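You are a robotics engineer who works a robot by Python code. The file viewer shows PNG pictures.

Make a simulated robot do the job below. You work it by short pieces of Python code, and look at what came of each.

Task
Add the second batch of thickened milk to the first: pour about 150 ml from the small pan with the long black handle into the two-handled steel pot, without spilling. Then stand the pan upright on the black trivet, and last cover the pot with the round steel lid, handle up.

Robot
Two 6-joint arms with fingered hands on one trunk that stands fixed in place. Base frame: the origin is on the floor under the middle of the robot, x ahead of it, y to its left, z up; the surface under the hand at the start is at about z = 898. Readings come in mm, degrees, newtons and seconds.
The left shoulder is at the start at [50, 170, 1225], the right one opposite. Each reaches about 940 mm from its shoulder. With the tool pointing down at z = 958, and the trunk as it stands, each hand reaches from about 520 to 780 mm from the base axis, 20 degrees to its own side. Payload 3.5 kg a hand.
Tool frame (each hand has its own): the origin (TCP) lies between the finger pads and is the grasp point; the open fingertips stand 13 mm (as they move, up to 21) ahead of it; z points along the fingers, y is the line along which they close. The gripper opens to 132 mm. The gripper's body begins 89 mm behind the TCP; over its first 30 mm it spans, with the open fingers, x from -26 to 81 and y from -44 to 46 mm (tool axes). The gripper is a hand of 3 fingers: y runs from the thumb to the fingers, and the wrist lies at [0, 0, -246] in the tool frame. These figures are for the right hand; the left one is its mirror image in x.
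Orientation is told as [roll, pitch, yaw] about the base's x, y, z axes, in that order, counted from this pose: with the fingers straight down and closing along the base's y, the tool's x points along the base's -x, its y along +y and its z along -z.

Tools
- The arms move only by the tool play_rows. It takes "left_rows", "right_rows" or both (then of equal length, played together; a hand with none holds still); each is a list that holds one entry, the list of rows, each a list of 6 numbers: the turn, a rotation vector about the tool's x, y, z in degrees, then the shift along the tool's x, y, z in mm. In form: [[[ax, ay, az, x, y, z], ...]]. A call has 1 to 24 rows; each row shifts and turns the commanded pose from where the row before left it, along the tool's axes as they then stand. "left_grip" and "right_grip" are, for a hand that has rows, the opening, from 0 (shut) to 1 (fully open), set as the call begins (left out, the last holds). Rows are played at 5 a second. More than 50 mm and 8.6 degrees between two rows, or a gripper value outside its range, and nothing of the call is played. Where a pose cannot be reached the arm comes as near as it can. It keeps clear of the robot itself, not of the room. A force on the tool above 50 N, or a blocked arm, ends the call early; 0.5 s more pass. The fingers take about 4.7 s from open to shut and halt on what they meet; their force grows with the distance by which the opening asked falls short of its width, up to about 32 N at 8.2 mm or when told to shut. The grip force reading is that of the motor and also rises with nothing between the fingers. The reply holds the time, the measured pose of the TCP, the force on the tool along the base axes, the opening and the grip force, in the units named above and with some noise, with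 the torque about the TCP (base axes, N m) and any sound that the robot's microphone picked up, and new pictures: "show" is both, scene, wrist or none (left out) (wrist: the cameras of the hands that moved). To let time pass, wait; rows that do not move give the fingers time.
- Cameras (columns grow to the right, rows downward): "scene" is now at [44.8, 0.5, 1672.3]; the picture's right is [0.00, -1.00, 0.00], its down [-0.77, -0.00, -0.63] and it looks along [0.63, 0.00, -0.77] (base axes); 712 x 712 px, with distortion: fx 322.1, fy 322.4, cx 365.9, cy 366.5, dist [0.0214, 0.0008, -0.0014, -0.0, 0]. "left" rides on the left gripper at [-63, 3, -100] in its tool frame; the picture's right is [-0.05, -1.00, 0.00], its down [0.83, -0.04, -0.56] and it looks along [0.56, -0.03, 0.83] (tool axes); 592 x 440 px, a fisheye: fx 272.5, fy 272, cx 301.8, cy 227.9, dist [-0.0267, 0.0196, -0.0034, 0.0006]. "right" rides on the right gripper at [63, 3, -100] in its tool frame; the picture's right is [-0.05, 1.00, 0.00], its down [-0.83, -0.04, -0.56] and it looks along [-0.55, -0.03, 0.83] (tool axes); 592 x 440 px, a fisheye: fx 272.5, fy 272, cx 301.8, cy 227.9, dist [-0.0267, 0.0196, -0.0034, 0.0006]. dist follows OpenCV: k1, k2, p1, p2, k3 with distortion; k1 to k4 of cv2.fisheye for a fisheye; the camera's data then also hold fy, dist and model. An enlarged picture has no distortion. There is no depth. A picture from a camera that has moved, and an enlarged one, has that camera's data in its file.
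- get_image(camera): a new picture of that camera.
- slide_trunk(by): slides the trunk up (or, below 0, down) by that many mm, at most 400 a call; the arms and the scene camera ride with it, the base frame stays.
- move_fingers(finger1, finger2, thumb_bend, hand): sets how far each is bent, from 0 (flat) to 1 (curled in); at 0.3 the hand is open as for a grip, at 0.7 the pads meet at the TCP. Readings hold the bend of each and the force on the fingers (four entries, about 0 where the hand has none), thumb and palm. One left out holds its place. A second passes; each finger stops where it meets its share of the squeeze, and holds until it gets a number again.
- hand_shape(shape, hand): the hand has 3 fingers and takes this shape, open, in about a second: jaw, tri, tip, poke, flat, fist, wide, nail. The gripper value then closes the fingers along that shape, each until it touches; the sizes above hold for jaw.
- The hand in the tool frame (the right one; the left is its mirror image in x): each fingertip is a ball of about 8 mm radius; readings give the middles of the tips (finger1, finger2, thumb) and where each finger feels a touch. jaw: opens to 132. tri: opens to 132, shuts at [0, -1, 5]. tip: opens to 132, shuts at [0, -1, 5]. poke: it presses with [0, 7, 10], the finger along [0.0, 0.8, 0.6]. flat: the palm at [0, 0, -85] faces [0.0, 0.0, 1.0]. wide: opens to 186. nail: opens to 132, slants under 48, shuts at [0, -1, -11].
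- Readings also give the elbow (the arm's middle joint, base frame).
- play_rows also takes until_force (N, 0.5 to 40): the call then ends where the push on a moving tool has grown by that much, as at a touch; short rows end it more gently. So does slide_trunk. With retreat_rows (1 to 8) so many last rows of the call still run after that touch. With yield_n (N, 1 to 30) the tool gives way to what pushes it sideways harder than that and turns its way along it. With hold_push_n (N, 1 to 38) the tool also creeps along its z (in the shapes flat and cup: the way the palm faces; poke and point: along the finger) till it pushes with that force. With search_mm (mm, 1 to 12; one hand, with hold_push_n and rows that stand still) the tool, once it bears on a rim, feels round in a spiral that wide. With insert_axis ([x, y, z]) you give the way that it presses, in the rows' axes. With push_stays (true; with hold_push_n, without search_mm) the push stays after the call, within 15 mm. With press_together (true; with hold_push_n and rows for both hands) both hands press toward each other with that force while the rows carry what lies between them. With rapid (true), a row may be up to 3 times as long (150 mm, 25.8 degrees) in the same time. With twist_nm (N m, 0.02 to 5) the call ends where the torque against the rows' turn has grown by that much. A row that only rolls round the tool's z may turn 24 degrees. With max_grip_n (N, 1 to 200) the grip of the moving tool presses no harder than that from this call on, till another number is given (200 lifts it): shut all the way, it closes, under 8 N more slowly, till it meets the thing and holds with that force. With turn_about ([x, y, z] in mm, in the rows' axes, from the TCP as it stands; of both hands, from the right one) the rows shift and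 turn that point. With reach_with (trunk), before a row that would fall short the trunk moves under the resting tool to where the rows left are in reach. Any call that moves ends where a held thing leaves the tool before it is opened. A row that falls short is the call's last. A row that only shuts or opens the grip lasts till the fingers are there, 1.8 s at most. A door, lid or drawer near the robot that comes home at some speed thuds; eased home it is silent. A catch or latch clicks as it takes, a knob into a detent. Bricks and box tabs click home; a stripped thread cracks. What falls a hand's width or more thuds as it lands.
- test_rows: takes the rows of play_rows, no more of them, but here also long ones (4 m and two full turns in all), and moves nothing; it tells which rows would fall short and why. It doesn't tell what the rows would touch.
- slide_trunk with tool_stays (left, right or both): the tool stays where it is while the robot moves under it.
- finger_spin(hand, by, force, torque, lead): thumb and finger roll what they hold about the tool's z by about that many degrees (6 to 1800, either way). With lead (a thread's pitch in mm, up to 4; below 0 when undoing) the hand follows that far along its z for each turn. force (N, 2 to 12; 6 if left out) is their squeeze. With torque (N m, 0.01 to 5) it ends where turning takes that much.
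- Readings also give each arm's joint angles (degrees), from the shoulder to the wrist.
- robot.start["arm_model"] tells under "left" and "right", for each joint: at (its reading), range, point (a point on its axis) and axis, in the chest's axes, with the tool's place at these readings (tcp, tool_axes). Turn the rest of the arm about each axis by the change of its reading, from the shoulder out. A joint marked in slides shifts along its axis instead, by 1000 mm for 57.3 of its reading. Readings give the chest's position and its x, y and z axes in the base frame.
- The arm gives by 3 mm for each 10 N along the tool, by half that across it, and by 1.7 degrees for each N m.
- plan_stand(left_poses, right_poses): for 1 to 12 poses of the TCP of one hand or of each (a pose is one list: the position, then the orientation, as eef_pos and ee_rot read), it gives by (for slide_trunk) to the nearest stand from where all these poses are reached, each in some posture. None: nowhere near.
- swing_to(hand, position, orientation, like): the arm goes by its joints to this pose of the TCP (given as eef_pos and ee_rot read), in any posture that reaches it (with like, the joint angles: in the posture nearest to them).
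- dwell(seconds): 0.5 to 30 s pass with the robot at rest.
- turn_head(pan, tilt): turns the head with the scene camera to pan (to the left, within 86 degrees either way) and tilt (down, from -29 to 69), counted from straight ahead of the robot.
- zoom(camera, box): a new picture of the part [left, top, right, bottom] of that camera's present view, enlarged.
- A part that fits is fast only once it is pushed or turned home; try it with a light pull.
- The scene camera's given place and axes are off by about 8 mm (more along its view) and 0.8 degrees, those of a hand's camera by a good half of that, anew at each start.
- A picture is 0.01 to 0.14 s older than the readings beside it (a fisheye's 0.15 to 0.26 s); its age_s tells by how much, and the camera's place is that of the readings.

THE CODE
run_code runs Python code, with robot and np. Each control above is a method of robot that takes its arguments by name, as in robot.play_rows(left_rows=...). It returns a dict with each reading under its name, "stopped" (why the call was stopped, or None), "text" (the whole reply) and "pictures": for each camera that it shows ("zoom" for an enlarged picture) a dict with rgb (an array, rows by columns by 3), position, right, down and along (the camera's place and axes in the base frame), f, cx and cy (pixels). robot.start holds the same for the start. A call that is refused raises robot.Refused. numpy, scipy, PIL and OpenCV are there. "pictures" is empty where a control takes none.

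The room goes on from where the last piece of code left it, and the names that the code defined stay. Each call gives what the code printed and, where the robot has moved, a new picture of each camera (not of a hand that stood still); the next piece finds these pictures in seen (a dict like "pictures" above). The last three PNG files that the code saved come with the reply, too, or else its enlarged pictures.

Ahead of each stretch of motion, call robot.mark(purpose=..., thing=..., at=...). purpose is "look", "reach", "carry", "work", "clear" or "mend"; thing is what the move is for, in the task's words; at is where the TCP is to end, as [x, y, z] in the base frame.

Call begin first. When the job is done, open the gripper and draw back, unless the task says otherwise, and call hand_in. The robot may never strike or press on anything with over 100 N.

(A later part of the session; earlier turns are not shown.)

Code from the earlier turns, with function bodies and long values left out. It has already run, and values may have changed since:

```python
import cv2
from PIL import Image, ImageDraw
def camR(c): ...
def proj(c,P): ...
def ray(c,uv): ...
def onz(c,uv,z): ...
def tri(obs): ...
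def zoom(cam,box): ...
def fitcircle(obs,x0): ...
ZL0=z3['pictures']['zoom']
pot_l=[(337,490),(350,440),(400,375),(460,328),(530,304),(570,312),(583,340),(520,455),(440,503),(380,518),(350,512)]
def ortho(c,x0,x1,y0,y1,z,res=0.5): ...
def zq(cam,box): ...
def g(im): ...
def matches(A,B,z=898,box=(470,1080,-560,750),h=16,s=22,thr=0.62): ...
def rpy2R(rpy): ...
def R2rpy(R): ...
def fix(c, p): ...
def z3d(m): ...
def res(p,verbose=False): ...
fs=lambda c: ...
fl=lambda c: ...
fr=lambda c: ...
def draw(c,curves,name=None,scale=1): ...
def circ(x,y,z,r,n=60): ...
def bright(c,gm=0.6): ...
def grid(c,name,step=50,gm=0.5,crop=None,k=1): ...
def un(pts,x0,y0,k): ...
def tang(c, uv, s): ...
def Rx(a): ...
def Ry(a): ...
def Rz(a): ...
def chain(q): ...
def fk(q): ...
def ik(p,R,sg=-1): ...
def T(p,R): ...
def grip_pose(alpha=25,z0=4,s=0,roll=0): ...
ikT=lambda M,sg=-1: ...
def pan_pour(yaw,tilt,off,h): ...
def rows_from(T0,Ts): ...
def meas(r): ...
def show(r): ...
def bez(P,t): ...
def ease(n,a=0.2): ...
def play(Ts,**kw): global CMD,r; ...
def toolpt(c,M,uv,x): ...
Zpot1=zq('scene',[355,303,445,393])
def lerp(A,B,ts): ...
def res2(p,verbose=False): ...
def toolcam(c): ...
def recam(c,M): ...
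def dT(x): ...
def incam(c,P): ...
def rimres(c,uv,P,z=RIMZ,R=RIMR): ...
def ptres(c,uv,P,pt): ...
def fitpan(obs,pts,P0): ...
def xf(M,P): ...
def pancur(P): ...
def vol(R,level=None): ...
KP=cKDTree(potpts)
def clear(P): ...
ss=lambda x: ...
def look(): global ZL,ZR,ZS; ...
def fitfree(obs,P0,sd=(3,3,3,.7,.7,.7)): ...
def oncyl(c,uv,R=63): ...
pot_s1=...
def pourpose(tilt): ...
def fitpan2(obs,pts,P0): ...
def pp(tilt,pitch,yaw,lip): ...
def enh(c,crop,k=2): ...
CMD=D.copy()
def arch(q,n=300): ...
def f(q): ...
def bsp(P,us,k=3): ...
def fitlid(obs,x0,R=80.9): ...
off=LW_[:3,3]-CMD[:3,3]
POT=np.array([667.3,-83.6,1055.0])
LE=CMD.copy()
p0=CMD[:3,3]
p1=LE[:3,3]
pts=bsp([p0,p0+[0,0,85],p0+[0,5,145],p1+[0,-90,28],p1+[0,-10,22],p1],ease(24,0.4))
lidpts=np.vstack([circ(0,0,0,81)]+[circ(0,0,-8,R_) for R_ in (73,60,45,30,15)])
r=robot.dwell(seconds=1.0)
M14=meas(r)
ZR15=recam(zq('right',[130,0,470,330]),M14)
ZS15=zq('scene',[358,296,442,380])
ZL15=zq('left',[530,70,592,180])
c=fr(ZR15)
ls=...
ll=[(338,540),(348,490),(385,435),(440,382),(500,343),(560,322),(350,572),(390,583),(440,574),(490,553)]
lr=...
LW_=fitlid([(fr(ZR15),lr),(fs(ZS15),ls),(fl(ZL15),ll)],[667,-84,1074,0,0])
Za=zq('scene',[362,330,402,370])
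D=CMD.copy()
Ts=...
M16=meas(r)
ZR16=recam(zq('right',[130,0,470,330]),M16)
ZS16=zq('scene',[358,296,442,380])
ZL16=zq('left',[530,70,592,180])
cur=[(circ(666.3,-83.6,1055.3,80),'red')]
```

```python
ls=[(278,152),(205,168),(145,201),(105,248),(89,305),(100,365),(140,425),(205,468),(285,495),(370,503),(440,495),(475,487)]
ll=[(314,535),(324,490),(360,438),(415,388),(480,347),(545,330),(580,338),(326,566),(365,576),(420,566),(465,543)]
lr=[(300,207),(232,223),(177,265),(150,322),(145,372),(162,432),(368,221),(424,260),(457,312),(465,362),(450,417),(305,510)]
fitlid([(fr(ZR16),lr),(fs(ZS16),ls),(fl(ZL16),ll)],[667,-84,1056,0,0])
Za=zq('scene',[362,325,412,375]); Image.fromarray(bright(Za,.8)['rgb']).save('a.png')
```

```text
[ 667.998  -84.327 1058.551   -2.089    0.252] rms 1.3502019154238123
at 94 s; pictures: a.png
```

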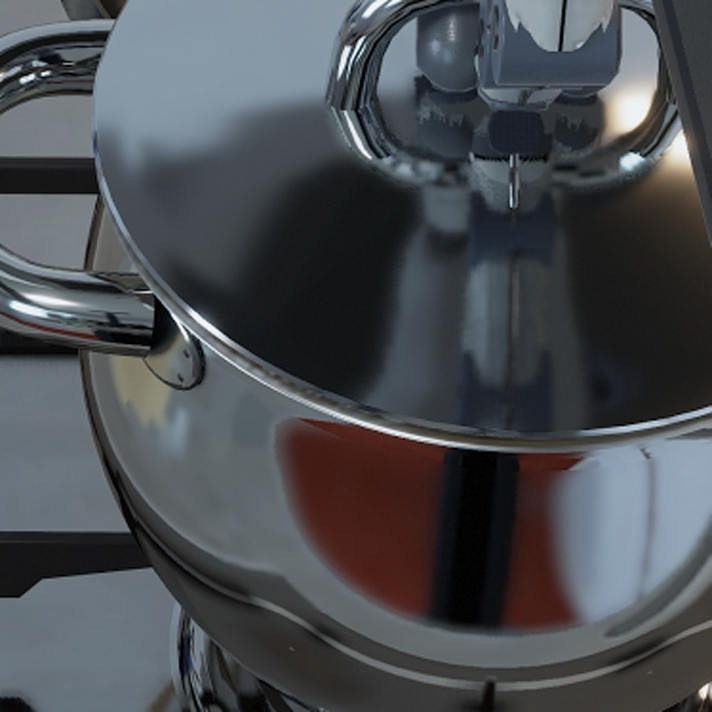

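```python
END=np.array([620,-240,1170.])
robot.mark(purpose='clear',thing='round steel lid',at=END.tolist())
D=CMD.copy(); D[2,3]-=1.0
play([D]*8,right_grip=0.33)
assert not r['stopped'] and r['right_grip_width']>35
p0=CMD[:3,3]
pts=bsp([p0,p0+[0,0,70],p0+[-10,-40,92],END],ease(16,0.4))
Ts=[T(q,CMD[:3,:3]) for q in pts]; print([ikT(M).round(1)[[2,4]] for M in Ts[::3]])
play(Ts,right_grip=1.0)
ZS17=zq('scene',[355,296,445,386]); ZL17=zq('left',[530,70,592,180]); ZW=zq('scene',[200,260,540,440])
Image.fromarray(bright(ZS17,.8)['rgb']).save('a.png');Image.fromarray(bright(ZL17,.8)['rgb']).save('b.png');Image.fromarray(bright(ZW,.8)['rgb']).save('c.png')
```

```text
time: 96.9
right_eef_pos: [663.6, -84.3, 1081.7]
right_ee_rot: [0.1, 0.3, -89.8]
right_contact_force: [1.6, 1.3, 3.0]
right_mean force: [0.0, 0.1, 1.27]
right_wrist_torque: [-0.01, -0.1, 0.02]
right_grip_width: 44.7
right_grip_force: 0.0
right_shape: jaw
right_bend: [0.57, 0.56, 0.57]
right_finger forces: [2.5, 0.5, 0.1, 0.0, 0.0, 0.1]
right_fingertips: [[11.9, 30.4, 5.3], [-11.6, 30.2, 5.4], [0.2, -30.6, 4.5]]
right_touch: [[6.8, 30.8, 14.3], [-6.7, 29.4, 13.9], -]
right_joint angles: [-7.8, 99.6, 0.0, 11.9, 0.3, -99.3, 7.6]
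right_elbow: [565.0, -98.8, 1313.7]
right joints allow a turn about the tool's z of: [160.0, -180.0]
trunk travel left (down, up): [-710.0, 0.0]
chest position: [1.6, 0.5, 1224.2]
head pan, tilt: [0.2, 50.7]
stopped None err base [-1.4  0.3  0.2] rot tool [-0.   0.1  0. ]
[array([ 12. , -99.4]), array([  12.2, -101.8]), array([  12.2, -105.9]), array([  11.3, -107.8]), array([  10.8, -108.3]), array([  10.6, -108.4])]
time: 100.5
right_eef_pos: [620.1, -239.7, 1169.1]
right_ee_rot: [-0.1, 0.3, -89.8]
right_contact_force: [0.2, -0.7, 0.0]
right_wrist_torque: [0.01, -0.01, 0.0]
right_grip_width: 131.6
right_grip_force: 0.1
right_shape: jaw
right_bend: [0.3, 0.3, 0.3]
right_finger forces: [0.0, 0.0, 0.0, 0.1, 0.0, 0.1]
right_fingertips: [[11.9, 74.2, 4.2], [-11.9, 73.3, 5.0], [0.2, -75.6, 3.8]]
right_joint angles: [7.2, 108.5, 0.0, 10.6, 0.3, -108.5, -7.3]
right_elbow: [523.5, -230.6, 1384.9]
right joints allow a turn about the tool's z of: [180.0, -160.0]
trunk travel left (down, up): [-710.0, 0.0]
chest position: [1.7, 0.1, 1224.1]
head pan, tilt: [0.2, 50.7]
stopped None err base [ 0.1  0.3 -0.9] rot tool [ 0.2  0.1 -0. ]
at 100 s; pictures: scene, right, a.png, b.png, c.png
```

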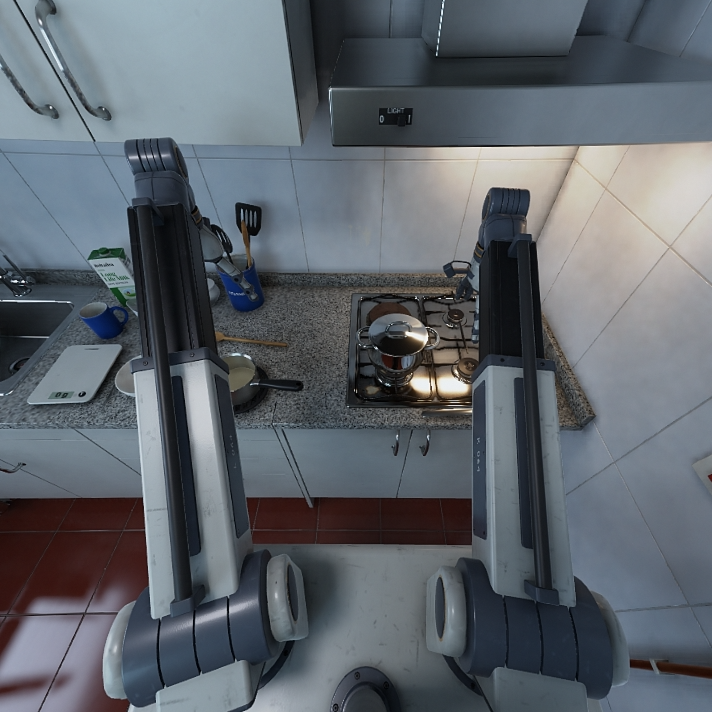

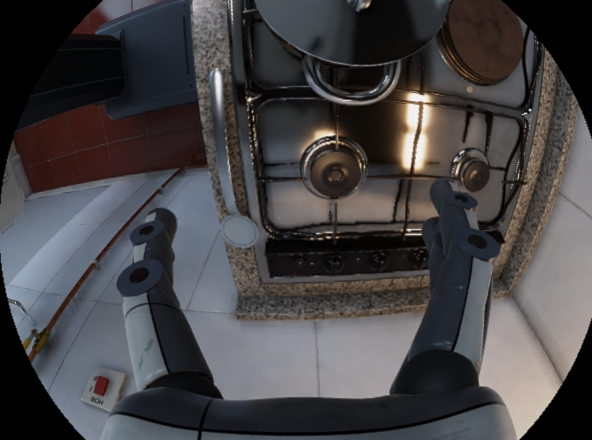

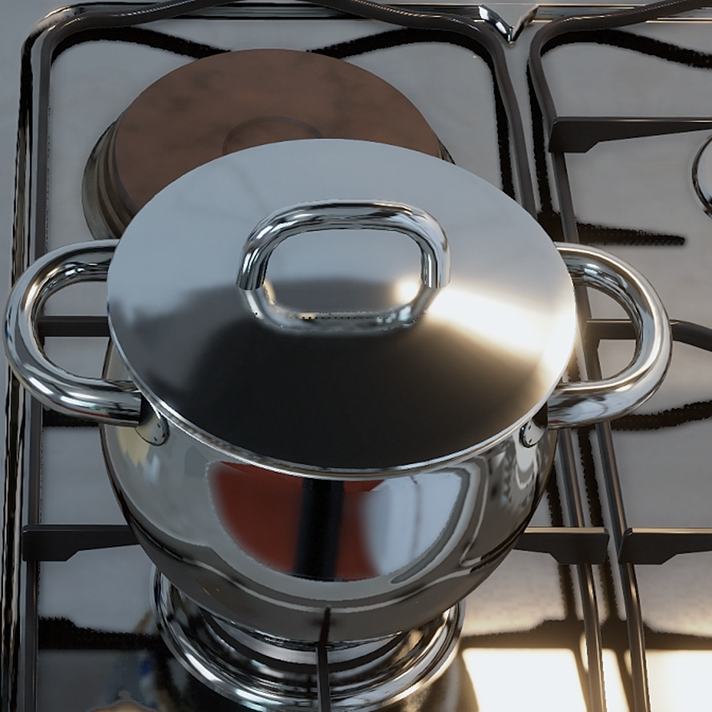

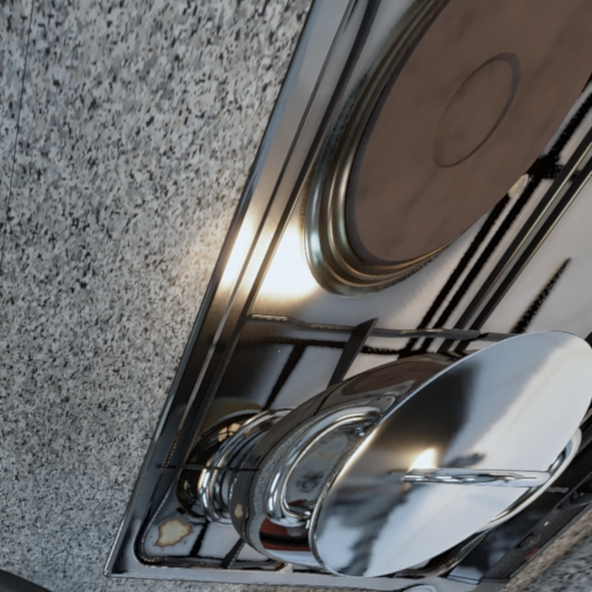

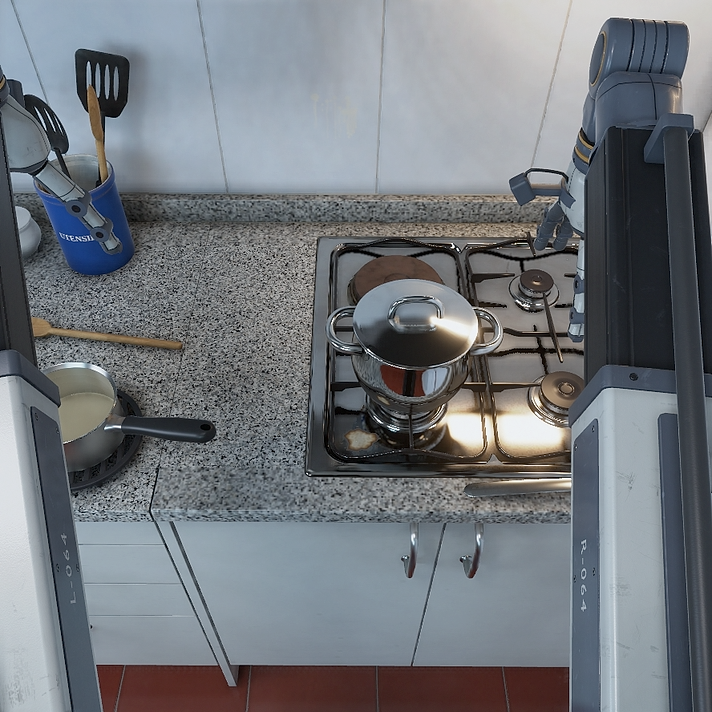

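```python
ls=[(325,138),(250,148),(180,176),(130,222),(107,285),(116,342),(150,395),(210,440),(280,464),(350,471),(430,461),(500,431),(555,380),(578,320),(566,260),(525,207),(465,170),(395,146)]
fitlid([(fs(ZS17),ls),(fl(ZL17),ll)],[667,-84,1056,0,0]); fitlid([(fs(ZS17),ls)],[667,-84,1056,0,0]); fitlid([(fs(Zpot1),pot_s1)],[667,-84,1056,0,0],80)
ZLf=zq('left',[205,55,335,185]); ZSf=zq('scene',[210,342,280,412])
cur=[(circ(586.3,373.5,916.5+70.5,68),'red'),(circ(586.3,373.5,916.5+11,62.7),'blue'),(circ(586.3,373.5,916.5+23,62.7),'yellow')]
draw(bright(fl(ZLf),.8),cur,'a.png');draw(bright(fs(ZSf),.8),cur,'b.png')
Zx=zq('right',[250,0,460,120]); Image.fromarray(bright(Zx,.7)['rgb']).save('c.png')
```

```text
[ 667.262  -83.259 1059.055   -2.05     0.587] rms 0.8777436262103356
[ 669.394  -83.944 1056.995   -0.828    0.042] rms 0.47367813433246647
[ 661.95   -83.518 1059.084    1.911    0.208] rms 0.637524159888363
at 100 s; pictures: a.png, b.png, c.png
```

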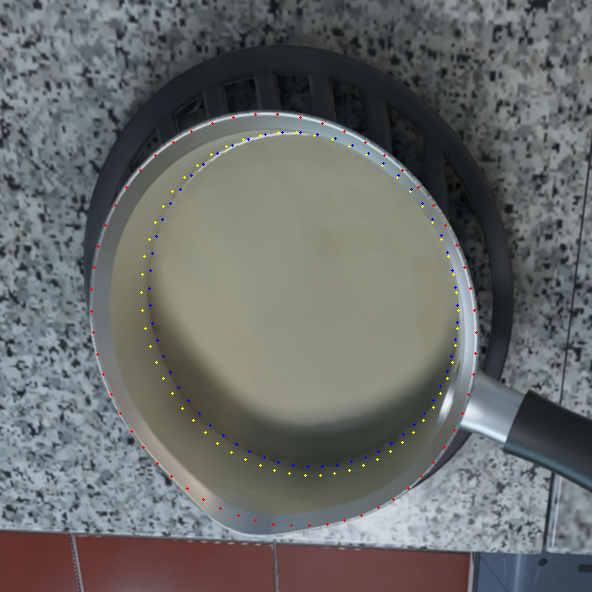

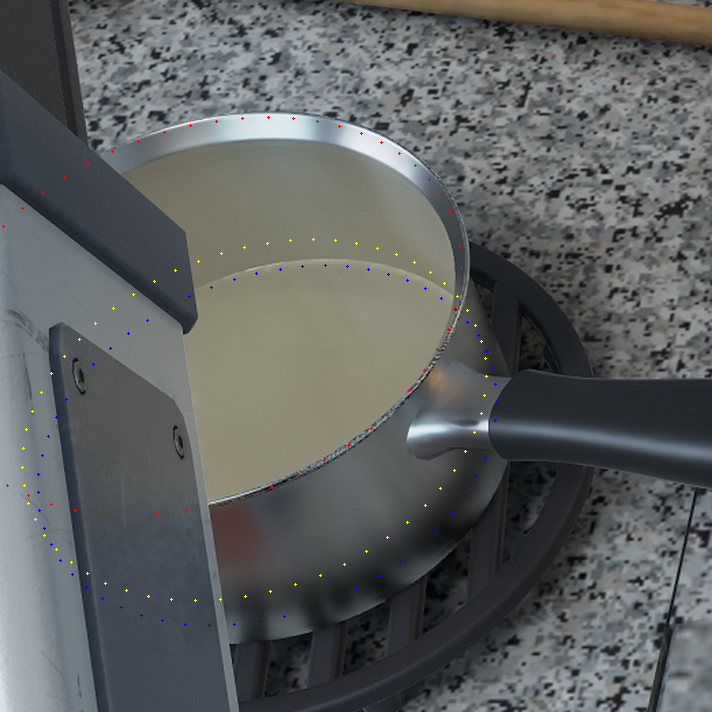

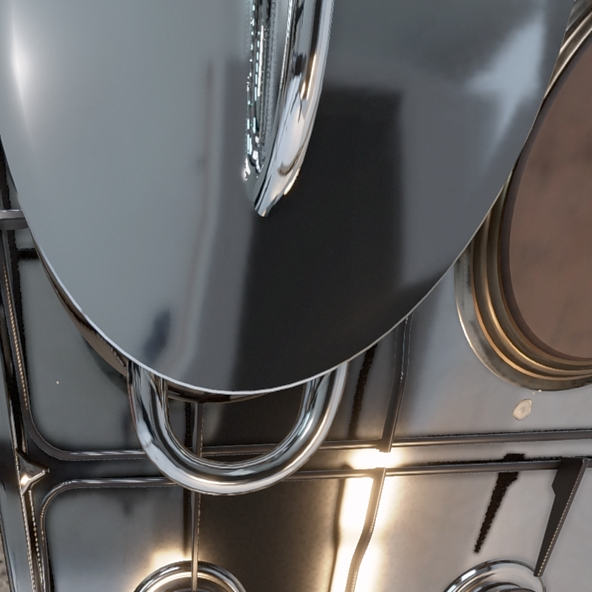

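```python
Zn=zq('scene',[355,303,445,393]); print(Zn['position'],Zpot1['position'],Zn['along'],Zpot1['along'])
a=bright(Zpot1,.8)['rgb'][60:480,60:640]; b=bright(Zn,.8)['rgb'][60:480,60:640]
Image.fromarray(cv2.resize(((a.astype(int)+b)//2).astype(np.uint8),None,fx=2,fy=2,interpolation=cv2.INTER_CUBIC)).save('a.png')
Zr_=zq('scene',[398,330,438,370]); Zl_=zq('scene',[360,330,400,370])
Image.fromarray(np.hstack([bright(Zl_,.8)['rgb'],bright(Zr_,.8)['rgb']])).save('b.png')
Image.fromarray(np.hstack([a,b])).save('c.png')
```

```text
[  44.7    0.4 1672.3] [  44.3    1.2 1672.3] [ 0.632  0.002 -0.774] [ 0.633  0.001 -0.774]
at 100 s; pictures: a.png, b.png, c.png
```

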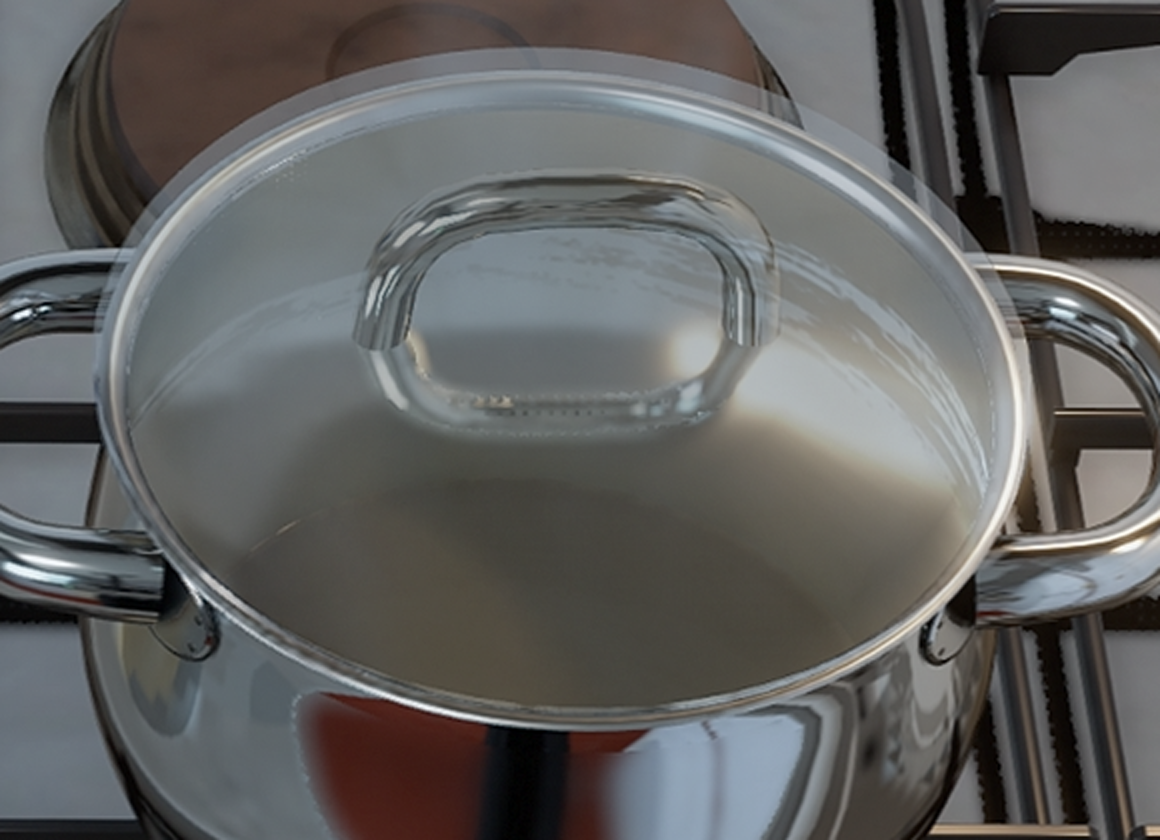

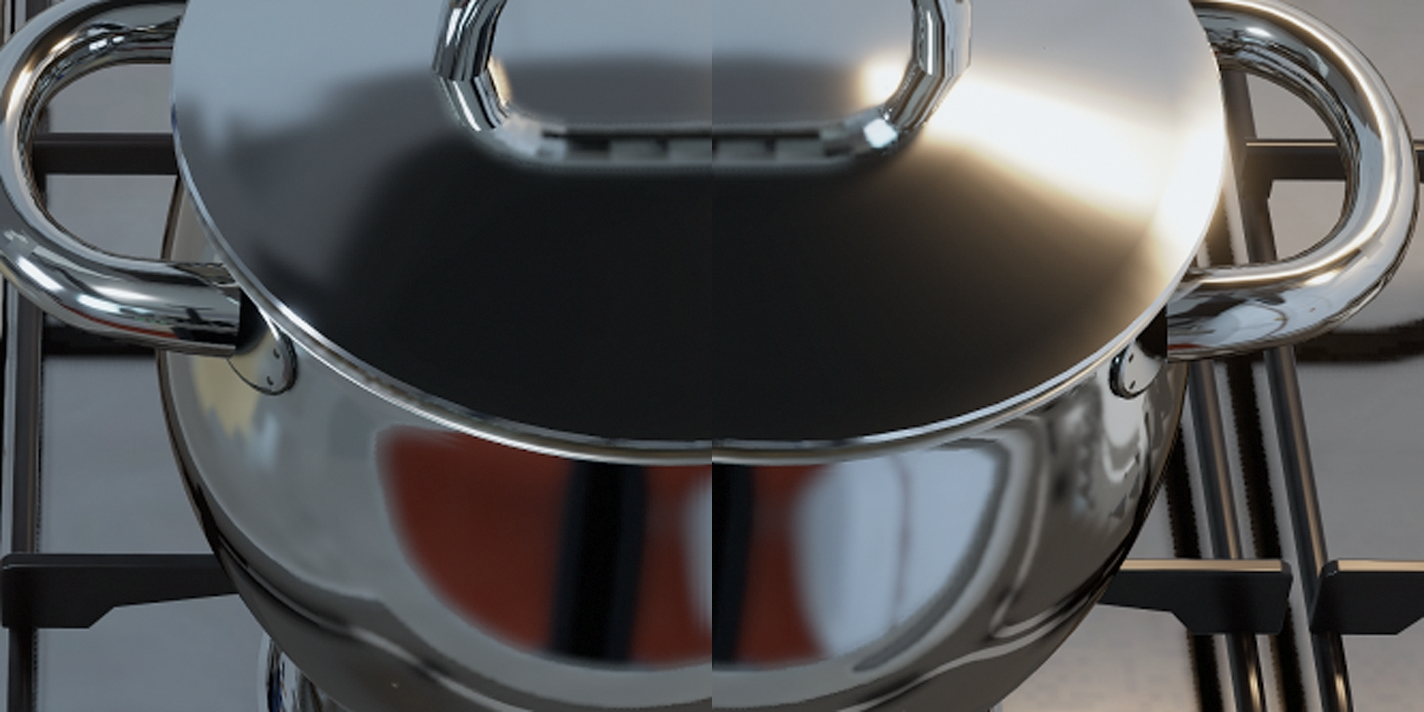

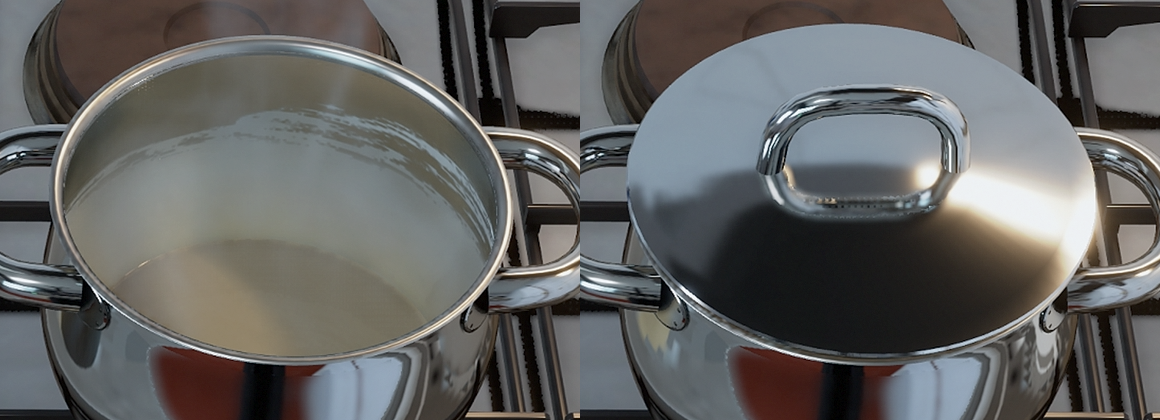

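Request:
hand_in()

```text
Handed in.
```

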